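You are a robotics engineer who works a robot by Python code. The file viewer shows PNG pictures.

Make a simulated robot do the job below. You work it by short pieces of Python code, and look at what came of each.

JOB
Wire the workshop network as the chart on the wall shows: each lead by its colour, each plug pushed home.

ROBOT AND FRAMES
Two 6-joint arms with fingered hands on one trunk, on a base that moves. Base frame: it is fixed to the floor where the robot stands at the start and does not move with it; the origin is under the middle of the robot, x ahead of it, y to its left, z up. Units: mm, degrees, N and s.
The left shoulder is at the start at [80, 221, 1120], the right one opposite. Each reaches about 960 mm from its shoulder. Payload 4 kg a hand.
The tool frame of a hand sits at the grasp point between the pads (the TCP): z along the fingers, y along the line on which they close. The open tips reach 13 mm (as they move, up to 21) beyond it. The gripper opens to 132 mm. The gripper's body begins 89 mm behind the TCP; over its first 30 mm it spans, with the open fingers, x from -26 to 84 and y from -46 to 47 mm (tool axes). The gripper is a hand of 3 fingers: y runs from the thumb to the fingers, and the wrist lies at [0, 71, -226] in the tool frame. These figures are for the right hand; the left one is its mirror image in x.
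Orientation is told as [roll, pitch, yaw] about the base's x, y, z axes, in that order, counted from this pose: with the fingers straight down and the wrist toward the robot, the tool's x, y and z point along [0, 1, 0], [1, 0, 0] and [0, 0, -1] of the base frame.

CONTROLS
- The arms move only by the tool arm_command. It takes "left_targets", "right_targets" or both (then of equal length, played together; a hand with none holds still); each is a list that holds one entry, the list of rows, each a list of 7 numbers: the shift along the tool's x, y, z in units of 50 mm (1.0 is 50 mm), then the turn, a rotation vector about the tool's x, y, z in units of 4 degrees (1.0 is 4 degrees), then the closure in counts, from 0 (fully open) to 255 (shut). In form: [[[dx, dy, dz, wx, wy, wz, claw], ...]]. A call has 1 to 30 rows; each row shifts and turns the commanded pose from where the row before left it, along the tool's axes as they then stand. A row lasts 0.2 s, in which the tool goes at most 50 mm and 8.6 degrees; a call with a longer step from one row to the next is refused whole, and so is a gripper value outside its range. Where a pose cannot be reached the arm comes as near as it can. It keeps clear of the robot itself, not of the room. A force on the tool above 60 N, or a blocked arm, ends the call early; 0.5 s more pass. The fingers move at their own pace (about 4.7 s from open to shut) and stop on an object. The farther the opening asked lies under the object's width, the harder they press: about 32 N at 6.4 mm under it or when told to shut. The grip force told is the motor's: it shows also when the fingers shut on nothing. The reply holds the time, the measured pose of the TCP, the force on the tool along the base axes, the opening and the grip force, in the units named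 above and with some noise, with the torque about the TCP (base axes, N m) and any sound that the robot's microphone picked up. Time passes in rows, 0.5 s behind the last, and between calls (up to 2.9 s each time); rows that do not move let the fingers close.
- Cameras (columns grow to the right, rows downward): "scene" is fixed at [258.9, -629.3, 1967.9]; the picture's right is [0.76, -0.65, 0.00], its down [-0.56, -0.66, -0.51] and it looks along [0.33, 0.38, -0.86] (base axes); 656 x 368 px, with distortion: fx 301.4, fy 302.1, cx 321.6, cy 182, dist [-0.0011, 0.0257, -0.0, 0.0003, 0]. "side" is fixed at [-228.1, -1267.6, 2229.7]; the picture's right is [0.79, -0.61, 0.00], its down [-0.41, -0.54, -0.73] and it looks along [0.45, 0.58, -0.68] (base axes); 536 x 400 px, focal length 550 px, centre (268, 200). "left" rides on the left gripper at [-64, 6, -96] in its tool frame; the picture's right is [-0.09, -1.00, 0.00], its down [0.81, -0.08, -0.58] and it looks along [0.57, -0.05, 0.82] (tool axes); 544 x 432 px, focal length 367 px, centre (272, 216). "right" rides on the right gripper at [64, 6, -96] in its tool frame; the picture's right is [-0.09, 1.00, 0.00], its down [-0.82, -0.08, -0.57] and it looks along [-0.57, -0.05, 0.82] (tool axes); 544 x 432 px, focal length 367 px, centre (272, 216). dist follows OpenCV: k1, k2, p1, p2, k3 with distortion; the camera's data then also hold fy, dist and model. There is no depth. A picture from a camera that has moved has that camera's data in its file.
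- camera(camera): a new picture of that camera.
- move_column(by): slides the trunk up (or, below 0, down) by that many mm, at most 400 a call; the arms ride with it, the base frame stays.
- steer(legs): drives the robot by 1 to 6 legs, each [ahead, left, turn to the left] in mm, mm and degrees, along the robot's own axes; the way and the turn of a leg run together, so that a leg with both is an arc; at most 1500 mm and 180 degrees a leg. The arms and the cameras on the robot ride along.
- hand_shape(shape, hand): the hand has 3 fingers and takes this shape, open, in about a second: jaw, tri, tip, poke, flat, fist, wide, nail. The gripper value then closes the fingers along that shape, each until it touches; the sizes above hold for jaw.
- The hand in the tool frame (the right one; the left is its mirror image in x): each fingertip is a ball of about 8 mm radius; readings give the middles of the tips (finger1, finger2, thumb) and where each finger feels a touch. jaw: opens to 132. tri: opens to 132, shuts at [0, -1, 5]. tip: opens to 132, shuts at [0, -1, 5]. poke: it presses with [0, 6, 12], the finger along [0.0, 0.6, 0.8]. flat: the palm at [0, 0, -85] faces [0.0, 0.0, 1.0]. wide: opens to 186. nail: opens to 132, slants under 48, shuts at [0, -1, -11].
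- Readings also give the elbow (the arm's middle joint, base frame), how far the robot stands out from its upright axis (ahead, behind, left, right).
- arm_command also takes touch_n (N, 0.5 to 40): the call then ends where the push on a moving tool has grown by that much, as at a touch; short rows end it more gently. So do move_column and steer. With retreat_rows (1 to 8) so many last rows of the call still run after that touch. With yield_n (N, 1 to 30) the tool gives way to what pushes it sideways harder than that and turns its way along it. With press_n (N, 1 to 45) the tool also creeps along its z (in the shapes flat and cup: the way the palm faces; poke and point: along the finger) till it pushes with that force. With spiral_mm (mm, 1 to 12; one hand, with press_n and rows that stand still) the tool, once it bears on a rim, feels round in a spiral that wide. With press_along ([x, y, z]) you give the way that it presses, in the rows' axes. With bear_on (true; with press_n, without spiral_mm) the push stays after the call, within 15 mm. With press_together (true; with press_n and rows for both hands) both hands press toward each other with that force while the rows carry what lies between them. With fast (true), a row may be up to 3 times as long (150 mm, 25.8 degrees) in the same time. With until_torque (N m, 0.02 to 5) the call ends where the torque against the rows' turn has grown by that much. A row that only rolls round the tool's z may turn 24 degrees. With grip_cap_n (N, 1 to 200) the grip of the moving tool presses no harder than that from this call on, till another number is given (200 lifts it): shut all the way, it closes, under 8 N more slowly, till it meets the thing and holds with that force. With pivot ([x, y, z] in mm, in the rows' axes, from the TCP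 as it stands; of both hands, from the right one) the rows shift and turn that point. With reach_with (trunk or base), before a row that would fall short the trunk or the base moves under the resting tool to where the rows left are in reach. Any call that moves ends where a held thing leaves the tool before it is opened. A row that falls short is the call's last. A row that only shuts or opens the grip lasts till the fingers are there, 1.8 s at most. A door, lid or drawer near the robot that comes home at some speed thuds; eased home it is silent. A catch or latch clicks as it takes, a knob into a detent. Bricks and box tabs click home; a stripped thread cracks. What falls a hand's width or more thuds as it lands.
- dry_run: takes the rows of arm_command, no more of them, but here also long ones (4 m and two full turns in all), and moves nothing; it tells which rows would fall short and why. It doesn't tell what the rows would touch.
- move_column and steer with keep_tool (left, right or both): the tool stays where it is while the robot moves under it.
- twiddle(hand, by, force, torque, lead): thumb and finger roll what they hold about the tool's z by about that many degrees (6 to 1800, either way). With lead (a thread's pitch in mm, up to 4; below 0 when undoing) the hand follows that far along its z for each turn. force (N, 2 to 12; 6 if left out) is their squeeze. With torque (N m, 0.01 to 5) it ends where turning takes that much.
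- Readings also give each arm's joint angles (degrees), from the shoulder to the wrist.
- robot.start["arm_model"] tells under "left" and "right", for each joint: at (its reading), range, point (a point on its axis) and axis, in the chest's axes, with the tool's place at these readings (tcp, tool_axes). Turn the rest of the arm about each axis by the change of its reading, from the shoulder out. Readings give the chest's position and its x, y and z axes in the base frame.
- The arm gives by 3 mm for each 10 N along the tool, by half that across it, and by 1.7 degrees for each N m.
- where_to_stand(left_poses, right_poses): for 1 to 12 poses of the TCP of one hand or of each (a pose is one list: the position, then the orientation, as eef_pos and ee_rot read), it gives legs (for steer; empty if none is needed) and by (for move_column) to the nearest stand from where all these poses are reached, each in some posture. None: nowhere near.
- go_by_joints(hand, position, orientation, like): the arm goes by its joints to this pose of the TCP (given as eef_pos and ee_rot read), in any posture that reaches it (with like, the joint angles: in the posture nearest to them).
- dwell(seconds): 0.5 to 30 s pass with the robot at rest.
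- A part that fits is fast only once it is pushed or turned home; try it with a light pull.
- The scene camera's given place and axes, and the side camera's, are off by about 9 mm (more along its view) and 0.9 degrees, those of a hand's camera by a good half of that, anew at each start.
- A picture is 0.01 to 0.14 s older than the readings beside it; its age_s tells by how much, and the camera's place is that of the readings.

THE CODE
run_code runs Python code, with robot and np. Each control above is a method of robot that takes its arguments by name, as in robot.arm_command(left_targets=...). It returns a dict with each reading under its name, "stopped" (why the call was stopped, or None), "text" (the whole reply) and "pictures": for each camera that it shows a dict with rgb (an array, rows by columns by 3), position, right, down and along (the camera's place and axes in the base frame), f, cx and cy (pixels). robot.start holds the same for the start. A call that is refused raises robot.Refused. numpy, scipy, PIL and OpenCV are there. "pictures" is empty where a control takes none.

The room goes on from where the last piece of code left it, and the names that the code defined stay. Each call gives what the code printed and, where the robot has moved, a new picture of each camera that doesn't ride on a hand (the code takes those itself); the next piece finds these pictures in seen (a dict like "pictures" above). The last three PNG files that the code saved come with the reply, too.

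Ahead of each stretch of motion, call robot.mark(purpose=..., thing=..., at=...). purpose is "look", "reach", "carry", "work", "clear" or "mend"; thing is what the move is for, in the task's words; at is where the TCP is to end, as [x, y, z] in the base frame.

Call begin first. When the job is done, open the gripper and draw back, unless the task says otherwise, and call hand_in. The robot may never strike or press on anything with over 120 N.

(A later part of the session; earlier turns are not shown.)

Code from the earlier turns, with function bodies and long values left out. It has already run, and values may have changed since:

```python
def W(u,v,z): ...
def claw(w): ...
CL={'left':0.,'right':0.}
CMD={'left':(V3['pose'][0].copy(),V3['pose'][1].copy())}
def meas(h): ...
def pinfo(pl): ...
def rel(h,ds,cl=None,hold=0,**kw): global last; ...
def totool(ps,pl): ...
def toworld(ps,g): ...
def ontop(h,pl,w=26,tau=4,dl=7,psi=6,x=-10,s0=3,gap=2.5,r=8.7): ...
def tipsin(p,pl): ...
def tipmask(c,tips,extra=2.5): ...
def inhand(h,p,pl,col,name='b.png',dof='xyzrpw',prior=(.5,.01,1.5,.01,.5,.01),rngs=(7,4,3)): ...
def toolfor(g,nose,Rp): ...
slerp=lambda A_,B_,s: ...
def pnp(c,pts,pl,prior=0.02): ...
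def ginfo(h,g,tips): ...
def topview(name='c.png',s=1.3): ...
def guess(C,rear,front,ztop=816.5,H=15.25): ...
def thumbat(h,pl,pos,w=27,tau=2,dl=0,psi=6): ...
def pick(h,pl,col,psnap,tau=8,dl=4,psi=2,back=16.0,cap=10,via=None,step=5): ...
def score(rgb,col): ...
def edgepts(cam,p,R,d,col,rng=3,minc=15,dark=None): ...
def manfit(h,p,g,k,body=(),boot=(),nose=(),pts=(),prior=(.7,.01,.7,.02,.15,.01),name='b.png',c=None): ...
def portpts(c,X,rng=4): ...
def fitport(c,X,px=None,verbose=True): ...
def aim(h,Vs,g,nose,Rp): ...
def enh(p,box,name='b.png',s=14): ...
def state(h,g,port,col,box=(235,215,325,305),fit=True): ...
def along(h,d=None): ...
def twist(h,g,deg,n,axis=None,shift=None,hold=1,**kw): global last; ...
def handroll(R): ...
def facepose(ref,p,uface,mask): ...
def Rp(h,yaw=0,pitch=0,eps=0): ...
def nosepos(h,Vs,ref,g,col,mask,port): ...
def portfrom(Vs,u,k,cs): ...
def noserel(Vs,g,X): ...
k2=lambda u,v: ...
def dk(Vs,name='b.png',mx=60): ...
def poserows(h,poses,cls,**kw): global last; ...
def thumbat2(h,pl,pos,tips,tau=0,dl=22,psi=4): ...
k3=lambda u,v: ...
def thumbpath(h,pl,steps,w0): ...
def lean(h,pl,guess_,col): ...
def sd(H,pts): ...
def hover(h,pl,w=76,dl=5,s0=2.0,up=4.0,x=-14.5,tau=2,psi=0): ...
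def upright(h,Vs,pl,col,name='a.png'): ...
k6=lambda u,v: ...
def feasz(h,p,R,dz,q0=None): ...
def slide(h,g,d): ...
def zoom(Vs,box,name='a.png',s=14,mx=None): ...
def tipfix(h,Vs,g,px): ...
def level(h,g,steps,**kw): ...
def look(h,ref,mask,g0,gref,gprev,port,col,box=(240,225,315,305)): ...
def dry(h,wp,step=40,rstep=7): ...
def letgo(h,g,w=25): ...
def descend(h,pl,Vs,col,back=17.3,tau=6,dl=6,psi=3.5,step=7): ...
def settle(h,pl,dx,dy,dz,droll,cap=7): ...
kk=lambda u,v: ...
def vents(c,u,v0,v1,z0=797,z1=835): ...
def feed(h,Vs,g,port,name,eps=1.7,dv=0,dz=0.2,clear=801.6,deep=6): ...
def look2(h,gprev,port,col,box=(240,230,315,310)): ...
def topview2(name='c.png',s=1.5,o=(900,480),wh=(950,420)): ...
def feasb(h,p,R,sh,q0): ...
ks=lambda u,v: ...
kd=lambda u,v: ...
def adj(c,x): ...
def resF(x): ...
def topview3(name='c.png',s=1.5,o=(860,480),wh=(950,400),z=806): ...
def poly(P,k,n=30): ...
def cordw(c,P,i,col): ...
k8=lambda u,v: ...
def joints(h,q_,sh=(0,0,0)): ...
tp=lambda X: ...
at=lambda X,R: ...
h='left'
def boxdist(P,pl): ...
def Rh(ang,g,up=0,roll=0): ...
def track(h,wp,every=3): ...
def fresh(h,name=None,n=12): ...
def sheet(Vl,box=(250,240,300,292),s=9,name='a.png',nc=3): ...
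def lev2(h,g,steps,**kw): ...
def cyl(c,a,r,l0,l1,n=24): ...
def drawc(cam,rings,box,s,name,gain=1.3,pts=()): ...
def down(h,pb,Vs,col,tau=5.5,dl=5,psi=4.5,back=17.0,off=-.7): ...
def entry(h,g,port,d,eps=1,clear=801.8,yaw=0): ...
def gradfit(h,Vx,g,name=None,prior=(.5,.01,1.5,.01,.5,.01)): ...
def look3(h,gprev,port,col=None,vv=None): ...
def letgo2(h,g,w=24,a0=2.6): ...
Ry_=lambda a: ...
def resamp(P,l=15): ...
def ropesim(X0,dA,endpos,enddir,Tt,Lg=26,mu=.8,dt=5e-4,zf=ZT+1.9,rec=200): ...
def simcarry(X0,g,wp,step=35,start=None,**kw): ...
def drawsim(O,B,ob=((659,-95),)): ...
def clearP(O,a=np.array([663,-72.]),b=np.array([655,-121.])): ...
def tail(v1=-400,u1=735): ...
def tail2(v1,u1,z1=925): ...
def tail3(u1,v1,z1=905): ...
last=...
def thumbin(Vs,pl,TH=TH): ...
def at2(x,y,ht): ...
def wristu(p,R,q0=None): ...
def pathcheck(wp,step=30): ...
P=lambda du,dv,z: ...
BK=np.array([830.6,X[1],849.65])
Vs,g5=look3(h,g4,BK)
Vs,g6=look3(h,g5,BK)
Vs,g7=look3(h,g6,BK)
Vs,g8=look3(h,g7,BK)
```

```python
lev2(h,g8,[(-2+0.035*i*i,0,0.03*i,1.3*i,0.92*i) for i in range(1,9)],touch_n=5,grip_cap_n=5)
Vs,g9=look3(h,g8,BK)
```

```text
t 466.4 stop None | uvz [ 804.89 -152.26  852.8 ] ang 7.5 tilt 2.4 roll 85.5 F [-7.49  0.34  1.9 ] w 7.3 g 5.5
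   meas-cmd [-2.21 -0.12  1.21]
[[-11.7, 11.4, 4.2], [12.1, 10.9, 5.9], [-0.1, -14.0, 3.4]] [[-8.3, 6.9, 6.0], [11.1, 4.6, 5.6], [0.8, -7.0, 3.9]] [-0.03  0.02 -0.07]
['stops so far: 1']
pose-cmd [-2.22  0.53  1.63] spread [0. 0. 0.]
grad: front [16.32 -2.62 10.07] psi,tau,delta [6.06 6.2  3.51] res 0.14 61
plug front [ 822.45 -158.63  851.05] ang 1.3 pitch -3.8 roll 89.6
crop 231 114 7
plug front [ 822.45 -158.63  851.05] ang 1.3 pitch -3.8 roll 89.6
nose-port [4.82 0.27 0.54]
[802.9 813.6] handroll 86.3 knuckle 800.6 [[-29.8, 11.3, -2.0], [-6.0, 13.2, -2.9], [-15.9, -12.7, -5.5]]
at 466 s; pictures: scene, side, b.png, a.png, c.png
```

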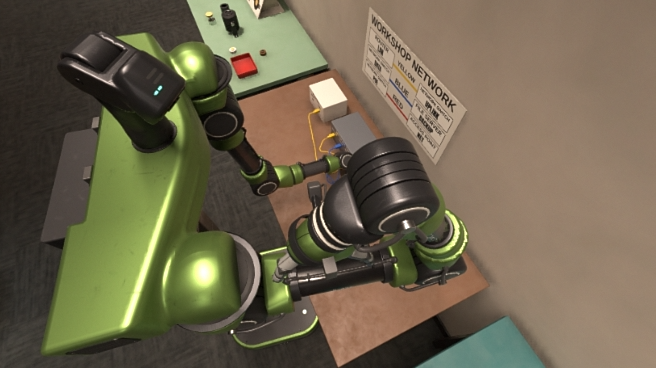

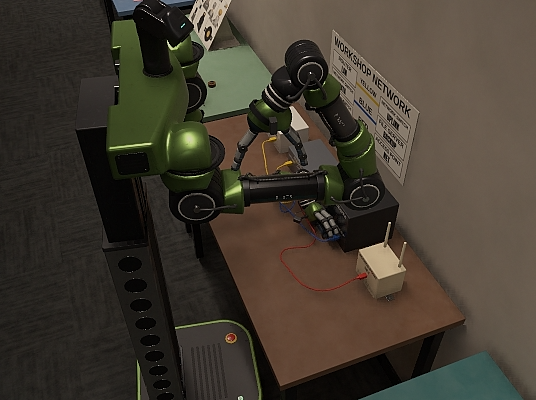

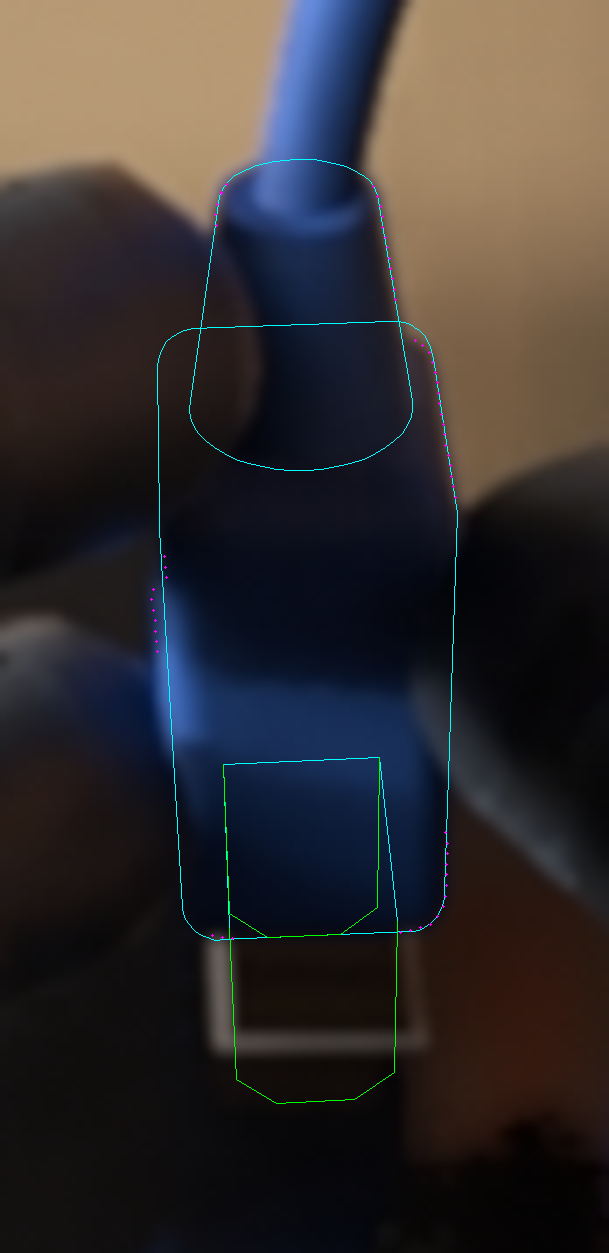

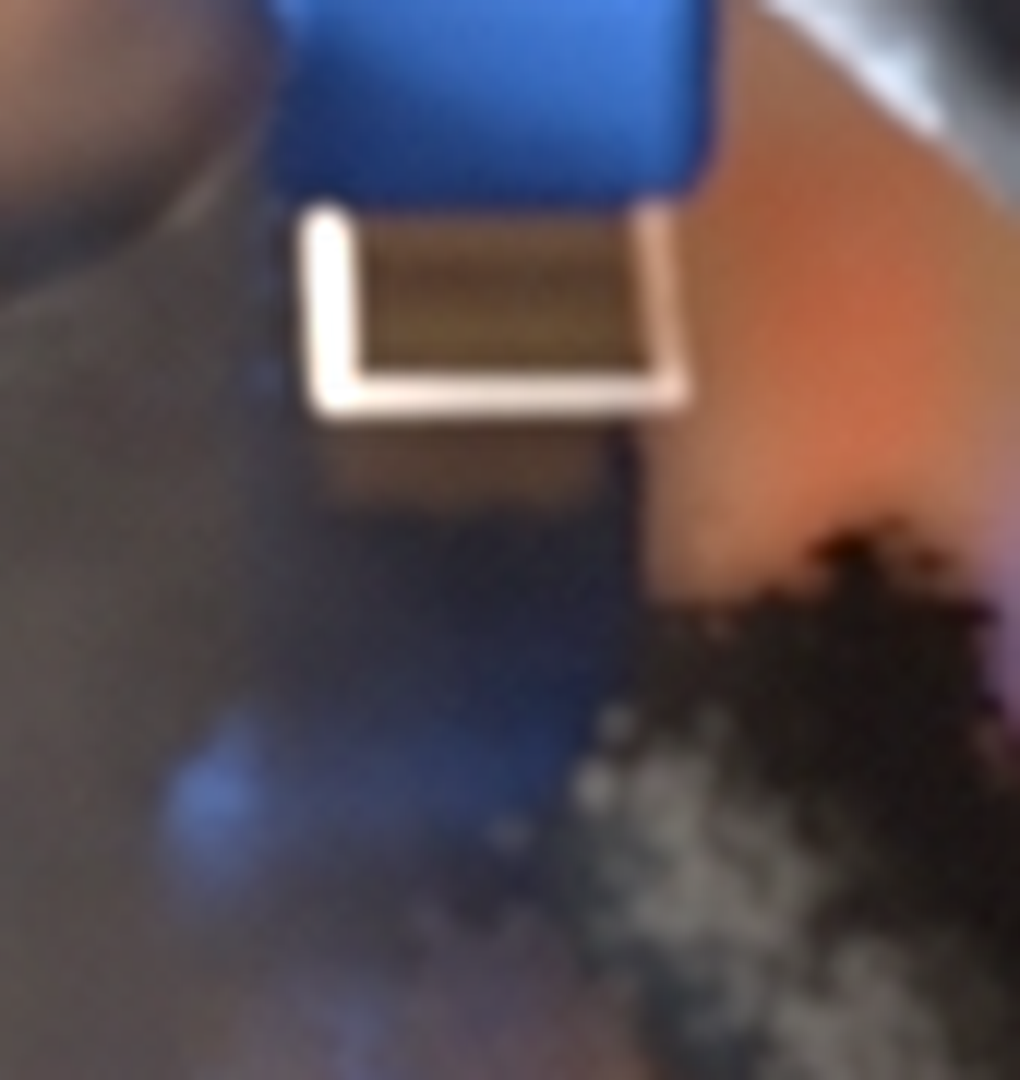

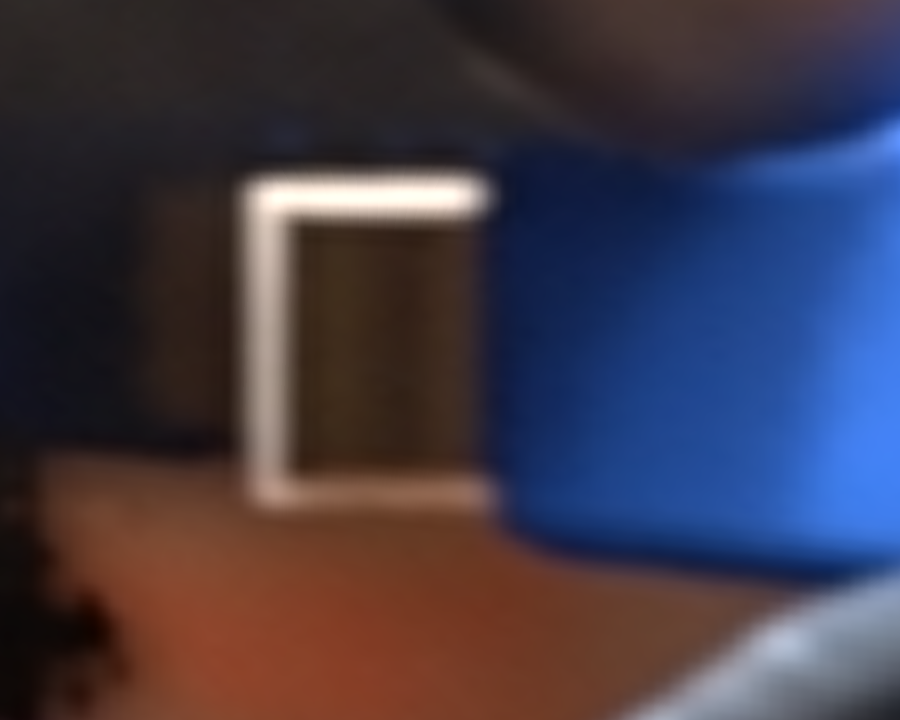

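```python
lev2(h,g9,[(1.4*i-1.6,0.04*min(i,6),0.03*i,0.5*min(i,3.5),0.65*min(i,3.3)) for i in range(1,11)],touch_n=9,grip_cap_n=12)
Vs,g10=look3(h,g9,BK);print(wristu(*Vs['pose'],last[h+'_joint angles']))
```

```text
t 468.5 stop stopped in row 8 (left hand): the force on the tool changed by as much as was asked; the commanded pose now lies on the row's line, as far along as the tool got | uvz [ 807.69 -151.14  851.6 ] ang 7.0 tilt 4.5 roll 82.8 F [-5.84  0.4   0.8 ] w 8.9 g 12.4
   meas-cmd [-11.46   0.57  -0.58]
[[-12.0, 10.3, 4.0], [12.3, 11.7, 5.2], [-0.3, -12.3, 3.6]] [[-8.7, 5.5, 5.9], [10.8, 5.0, 4.9], [0.2, -6.4, 3.2]] [-0.07 -0.06 -0.05]
['stops so far: 1', "stopped in row 8 (left hand): the force on the tool changed by as much as was asked; the commanded pose now lies on the row's line, as far along as the tool got"]
pose-cmd [ 0.27  0.41 -0.44] spread [0. 0. 0.]
grad: front [14.84 -1.76  7.86] psi,tau,delta [5.27 5.82 3.92] res 0.28 60
plug front [ 824.05 -156.08  849.39] ang 1.5 pitch -0.9 roll 87.9
crop 229 112 7
plug front [ 824.05 -156.08  849.39] ang 1.5 pitch -0.9 roll 87.9
nose-port [ 6.45  2.86 -0.47]
[] handroll 84.4 knuckle 799.4 [[-28.0, 9.8, -0.3], [-3.9, 13.3, -1.5], [-14.6, -11.6, -3.4]]
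(array([ 11.,   2.,   0.,  77.,  46., -75., -96.]), np.float64(0.0), array([774.,  65., 943.]), array([ 0.14, -0.69,  0.71]), np.float64(809.6))
at 469 s; pictures: scene, side, b.png, a.png, c.png
```

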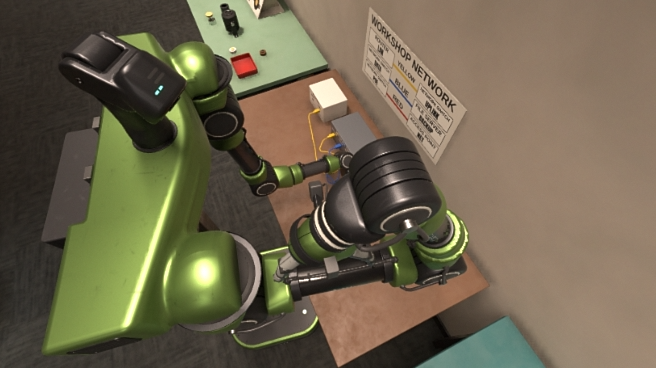

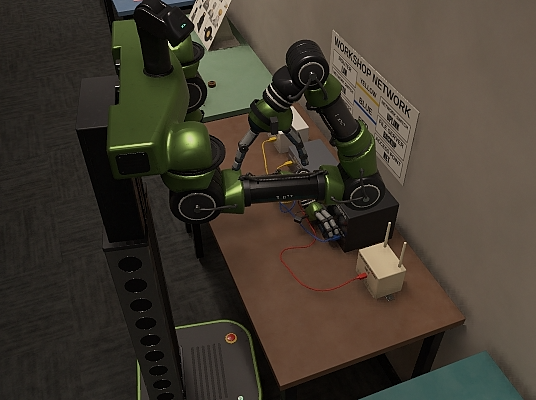

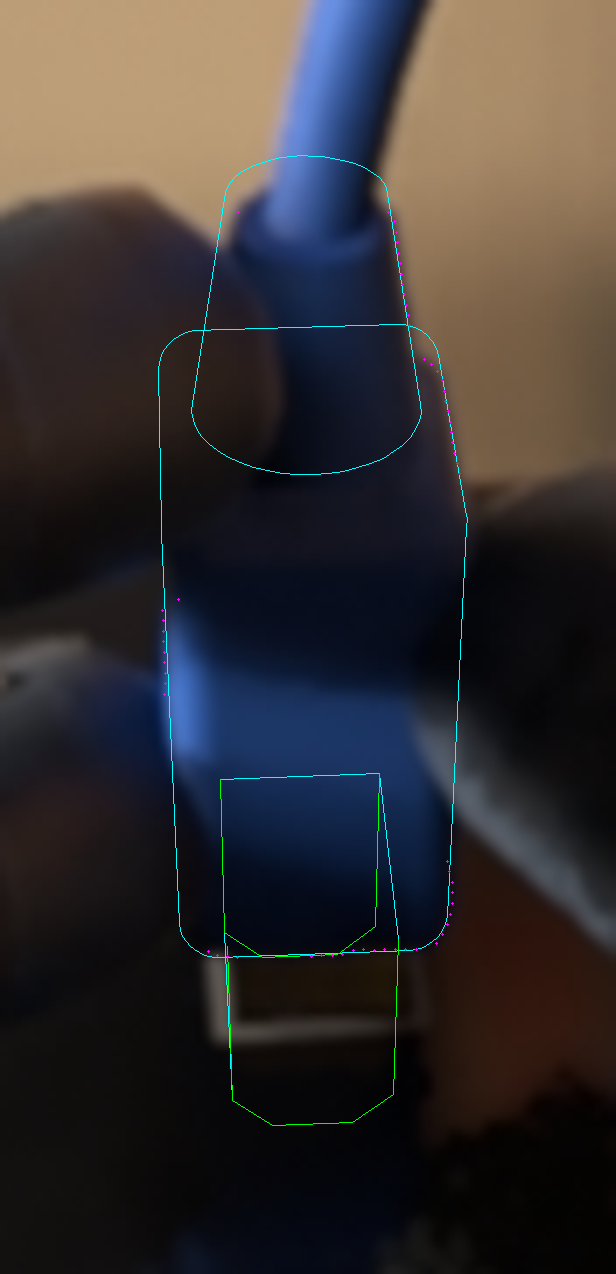

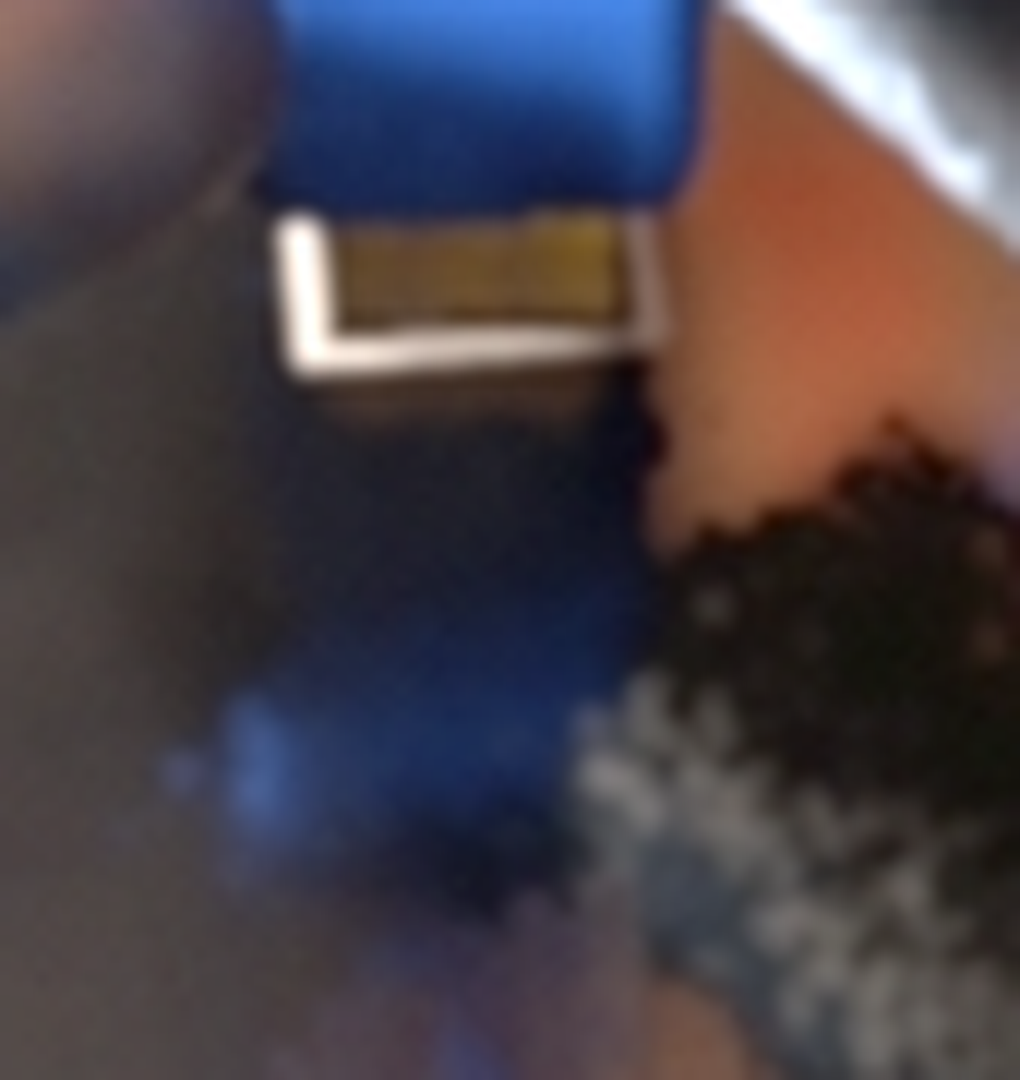

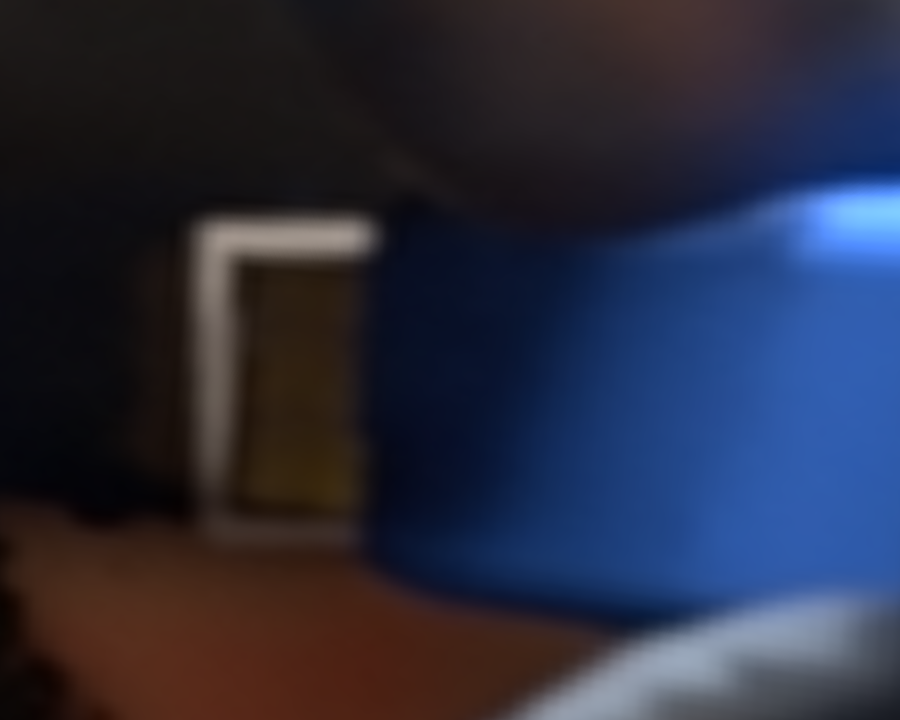

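```python
lev2(h,g9,[(-3.2,0,0,0,0),(-3.5,0,0,0,1.6),(-3.8,0,0,0,2),(-5.6,-.4,0,0,2),(-5.8,-.6,0,0,1.6),(-5.8,-.6,0,0,1.0),(-5.8,-.6,0,0,1.0)],cl=[255]+[claw(15.5)]*3+[255]*3,grip_cap_n=12)
Vs,g11=look3(h,g9,BK)
```

```text
t 470.5 stop None | uvz [ 802.2  -151.58  852.4 ] ang 7.2 tilt 5.0 roll 81.8 F [ 0.7  -0.63 -0.4 ] w 8.8 g 11.3
   meas-cmd [-0.16  0.28  1.4 ]
[[-12.0, 7.9, 5.0], [12.3, 9.6, 4.7], [-0.5, -16.5, 3.5]] [[-10.7, 2.2, 5.9], [11.0, 3.1, 6.5], [0.1, -9.3, 3.5]] [-0.    0.01 -0.01]
['stops so far: 1']
pose-cmd [-0.36  0.78  1.7 ] spread [0. 0. 0.]
grad: front [15.6 -3.3 10.5] psi,tau,delta [7.41 5.88 5.58] res 0.49 33
plug front [ 818.87 -158.57  849.89] ang 1.5 pitch -2.6 roll 88.6
crop 231 111 7
plug front [ 818.87 -158.57  849.89] ang 1.5 pitch -2.6 roll 88.6
nose-port [ 1.25  0.38 -0.35]
[822.4] handroll 83.4 knuckle 802.5 [[-29.2, 8.0, -1.5], [-5.4, 12.8, -4.2], [-15.1, -14.5, -6.6]]
at 470 s; pictures: scene, side, b.png, a.png, c.png
```

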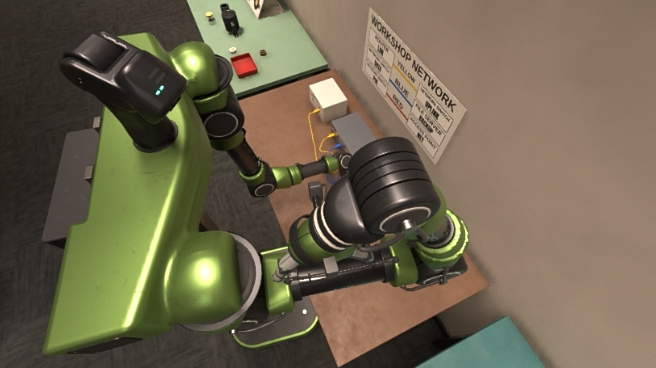

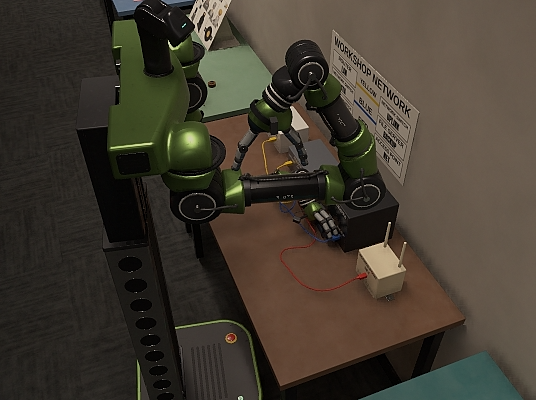

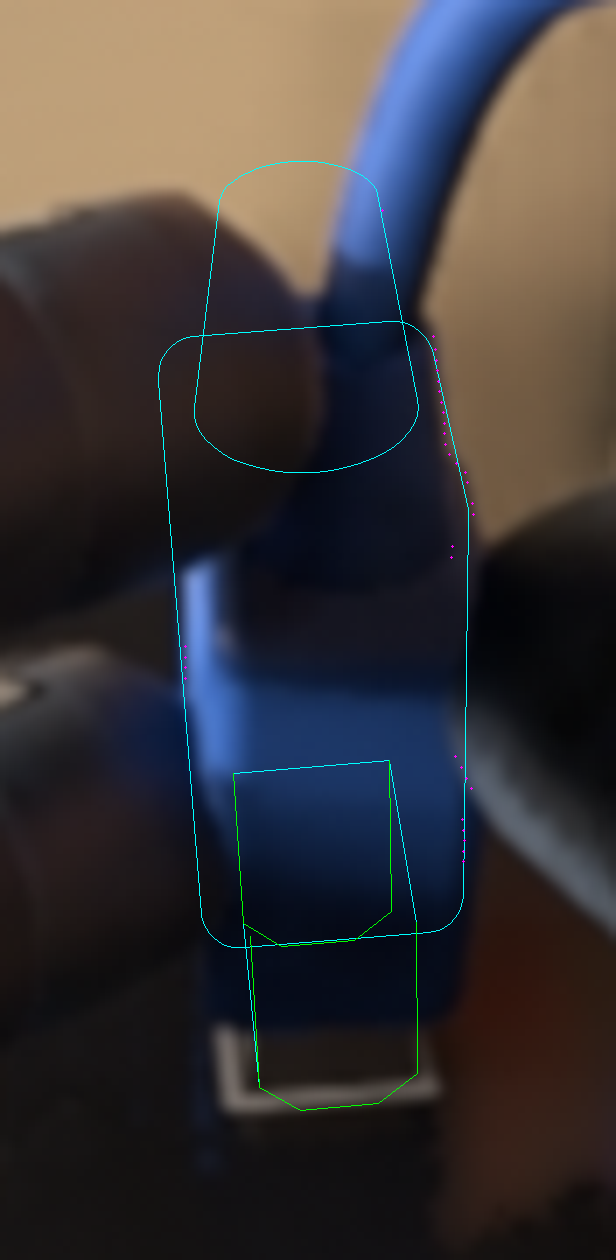

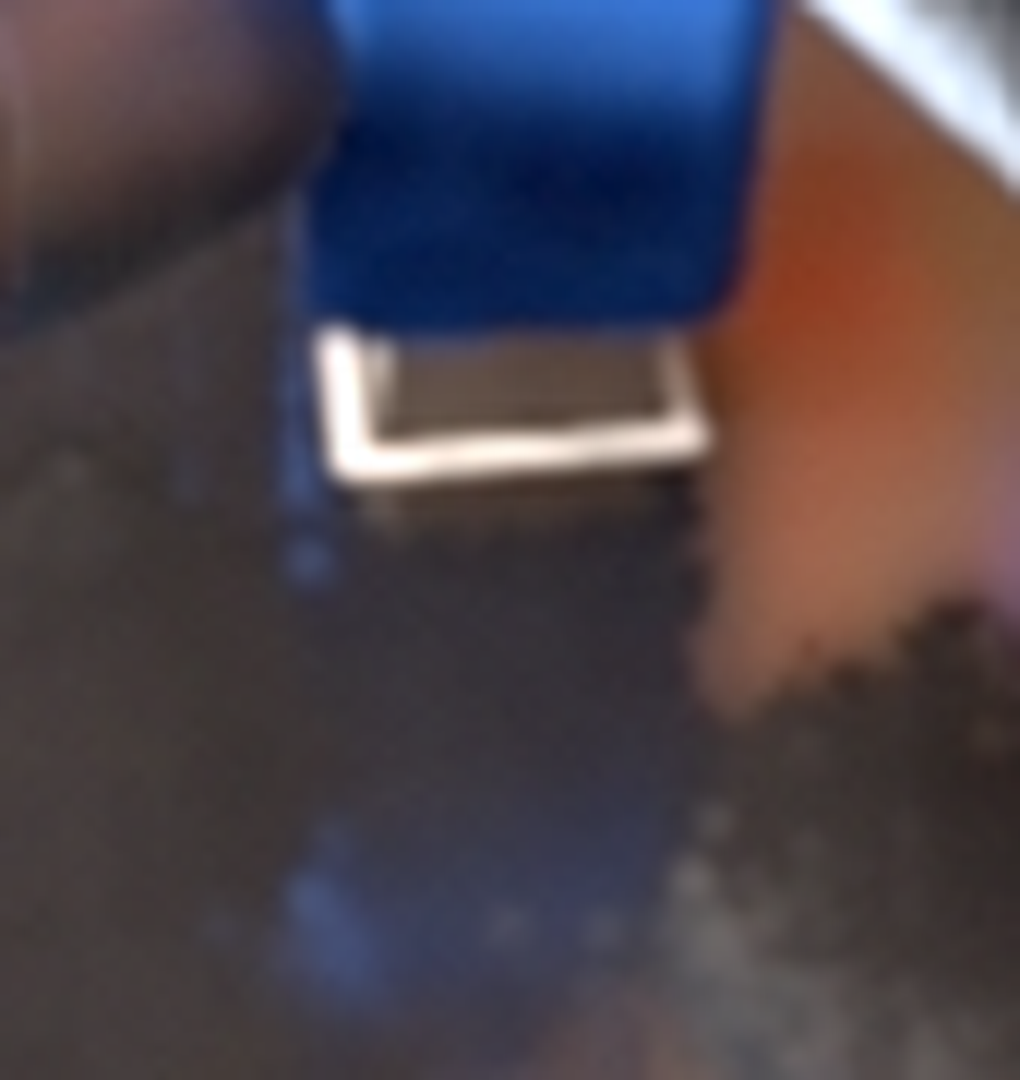

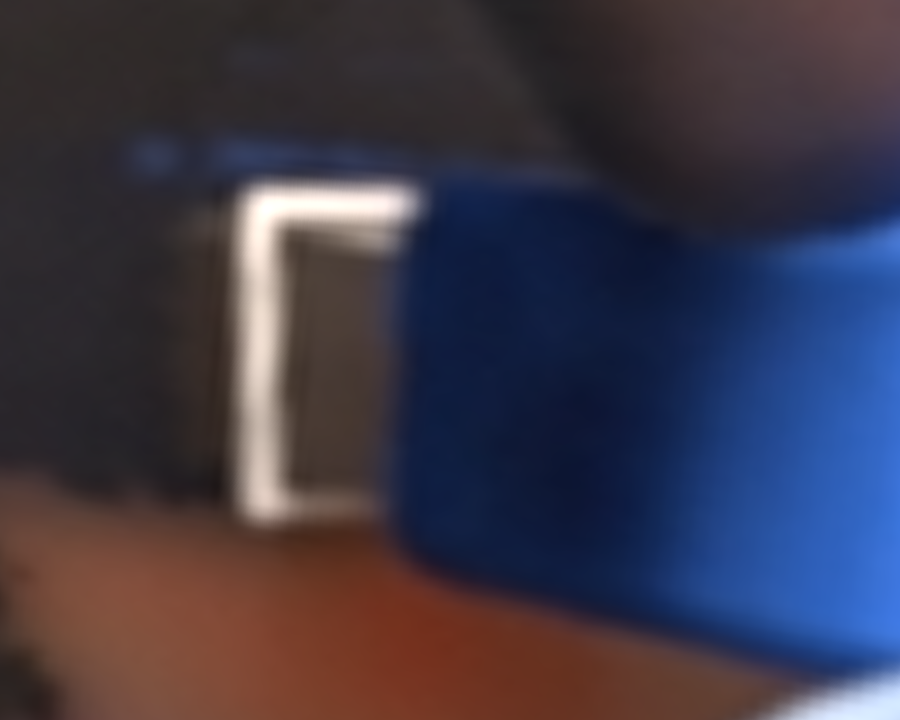

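```python
import inspect
print(h, g9)
print(CMD[h], CL)
Vs=fresh(h,'b.png');zoom(Vs,(215,210,340,340),s=8)
```

```text
left (array([16.32, -2.62, 10.07]), array([[ 0.99,  0.1 , -0.11],
       [-0.1 ,  0.99,  0.06],
       [ 0.11, -0.05,  0.99]]))
(array([ 728.73, -367.88,  851.3 ]), array([[ 0.98, -0.1 , -0.15],
       [-0.16, -0.1 , -0.98],
       [ 0.08,  0.99, -0.11]])) {'left': 255.0, 'right': 0.0}
pose-cmd [-0.36  0.78  1.7 ] spread [0. 0. 0.]
at 470 s; pictures: b.png, a.png
```

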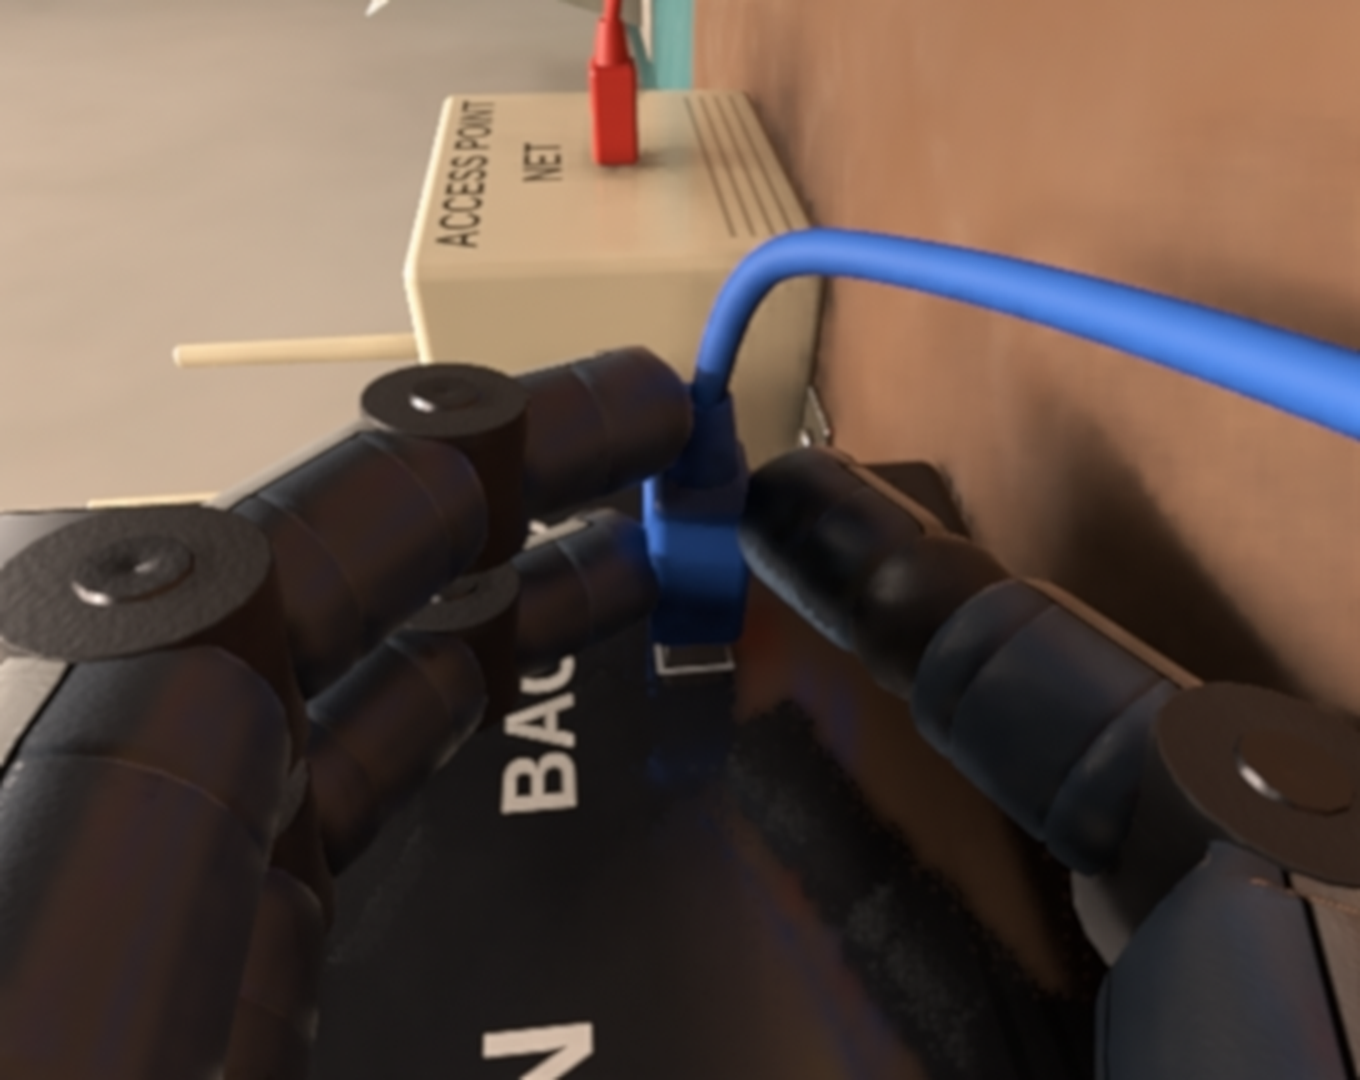

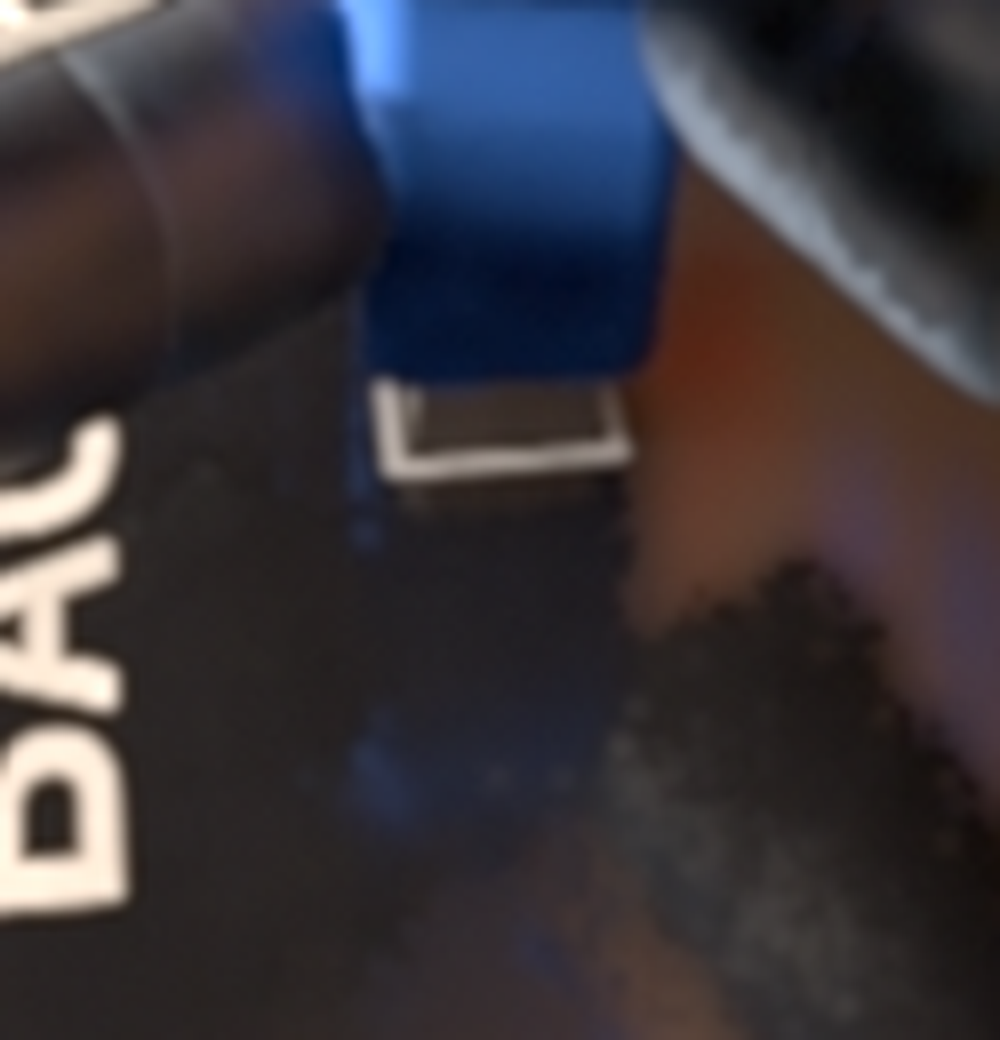

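```python
g12=(g9[0]+np.array([5.,0,0]),g9[1])
robot.mark(purpose='work',thing='blue plug into FILE SERVER BACKUP',at=list(map(float,CMD[h][0]+W(14,0,1))))
lev2(h,g12,[(1.5,0,.7,0,0),(4,0,1,0,0),(6.5,0,1,0,0),(9,0,1,0,0),(11,0,1,0,0),(13,0,1,0,0),(14.5,0,1,0,0)],grip_cap_n=18)
Vs=fresh(h,'b.png');zoom(Vs,(215,210,340,340),s=8)
```

```text
t 472.3 stop None | uvz [ 808.25 -152.34  852.9 ] ang 6.5 tilt 4.5 roll 82.0 F [-18.59   2.02   0.2 ] w 8.7 g 17.9
   meas-cmd [-7.53 -0.22  0.99]
[[-12.0, 7.9, 5.0], [12.3, 9.6, 4.7], [-0.7, -15.1, 3.0]] [[-10.9, 2.5, 5.7], [10.6, 3.7, 6.3], [0.5, -8.8, 3.3]] [-0.08  0.08 -0.14]
['heard: snap', 'stops so far: 1']
pose-cmd [-6.64  0.52  1.37] spread [0. 0. 0.]
at 472 s; pictures: scene, side, b.png, a.png
```

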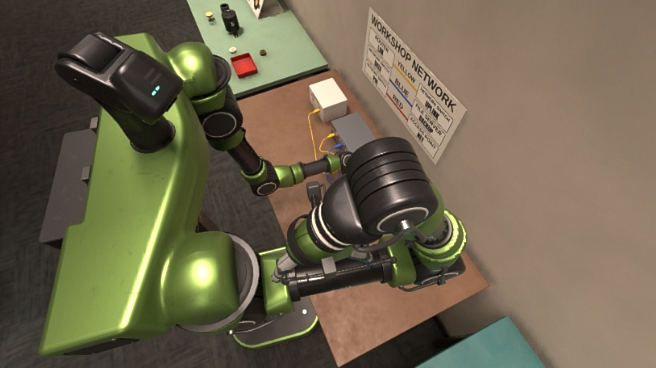

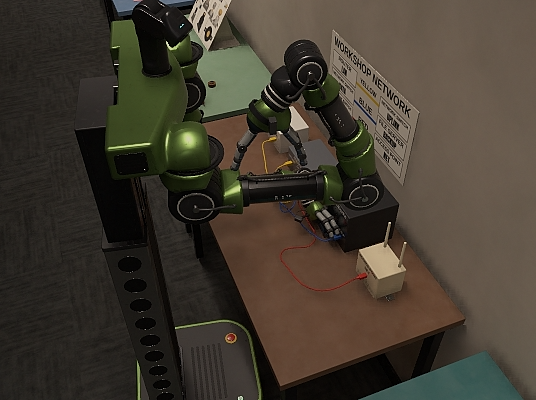

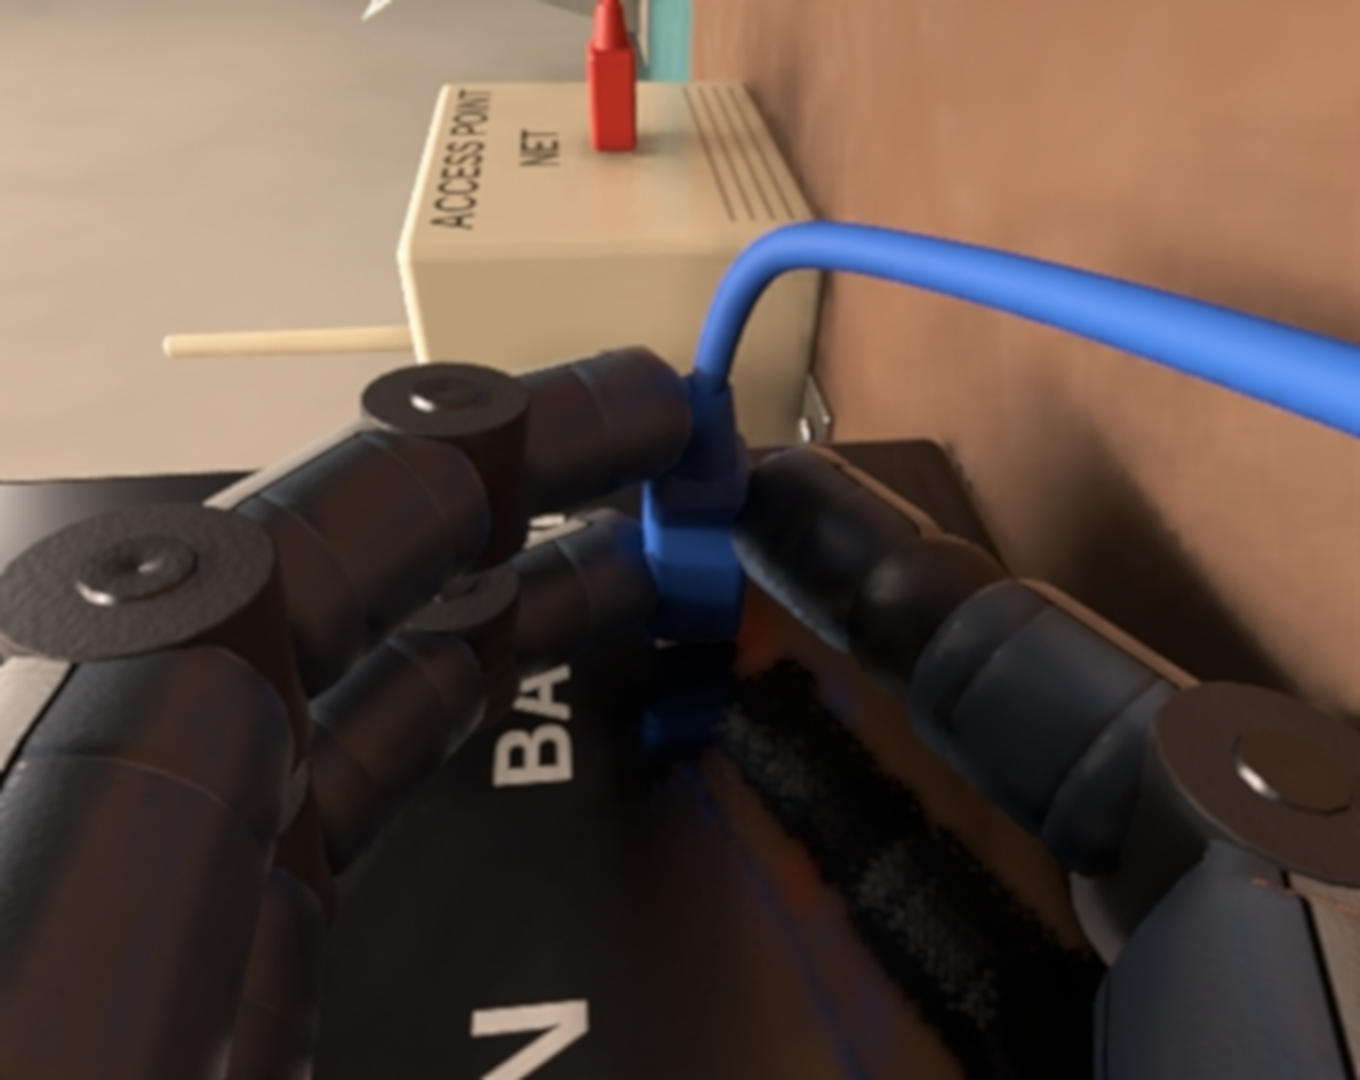

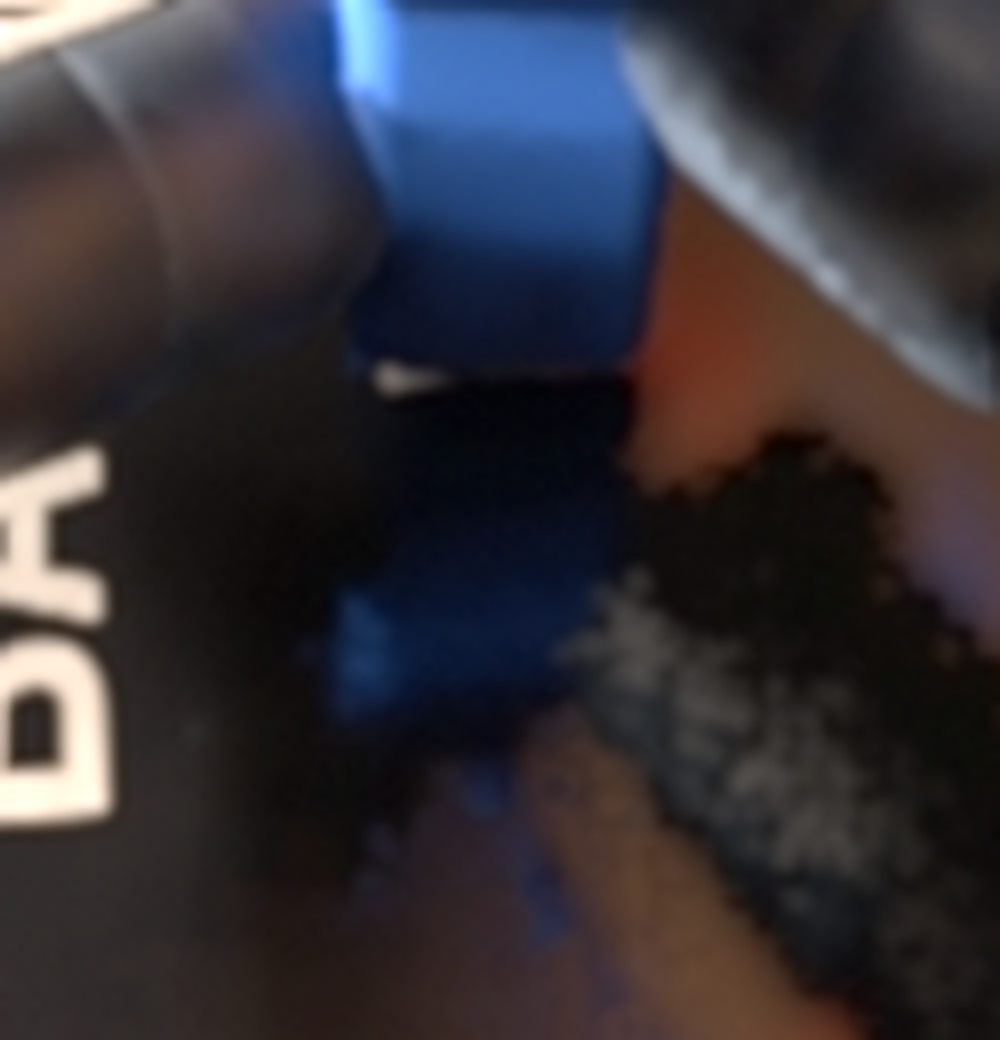

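```python
robot.mark(purpose='work',thing='light pull on the blue plug in BACKUP',at=list(map(float,CMD[h][0]+W(-11,0,0))))
lev2(h,g12,[(-5.5,0,0,0,0),(-9.5,0,0,0,0),(-11.2,0,0,0,0),(-11.2,0,0,0,0)],grip_cap_n=10)
Vs=fresh(h,'b.png');zoom(Vs,(215,210,340,340),s=8)
```

```text
t 473.4 stop None | uvz [ 806.99 -151.97  853.1 ] ang 7.2 tilt 4.8 roll 81.9 F [ 1.82  1.25 -2.1 ] w 8.5 g 10.0
   meas-cmd [2.   0.13 0.62]
[[-12.0, 7.9, 5.0], [12.3, 9.6, 4.7], [0.0, -16.4, 4.4]] [[-10.7, 1.6, 5.4], [11.6, 4.1, 5.8], [0.9, -8.9, 2.7]] [-0.02  0.03 -0.01]
['stops so far: 1']
pose-cmd [2.47 0.87 0.44] spread [0. 0. 0.]
at 473 s; pictures: scene, side, b.png, a.png
```

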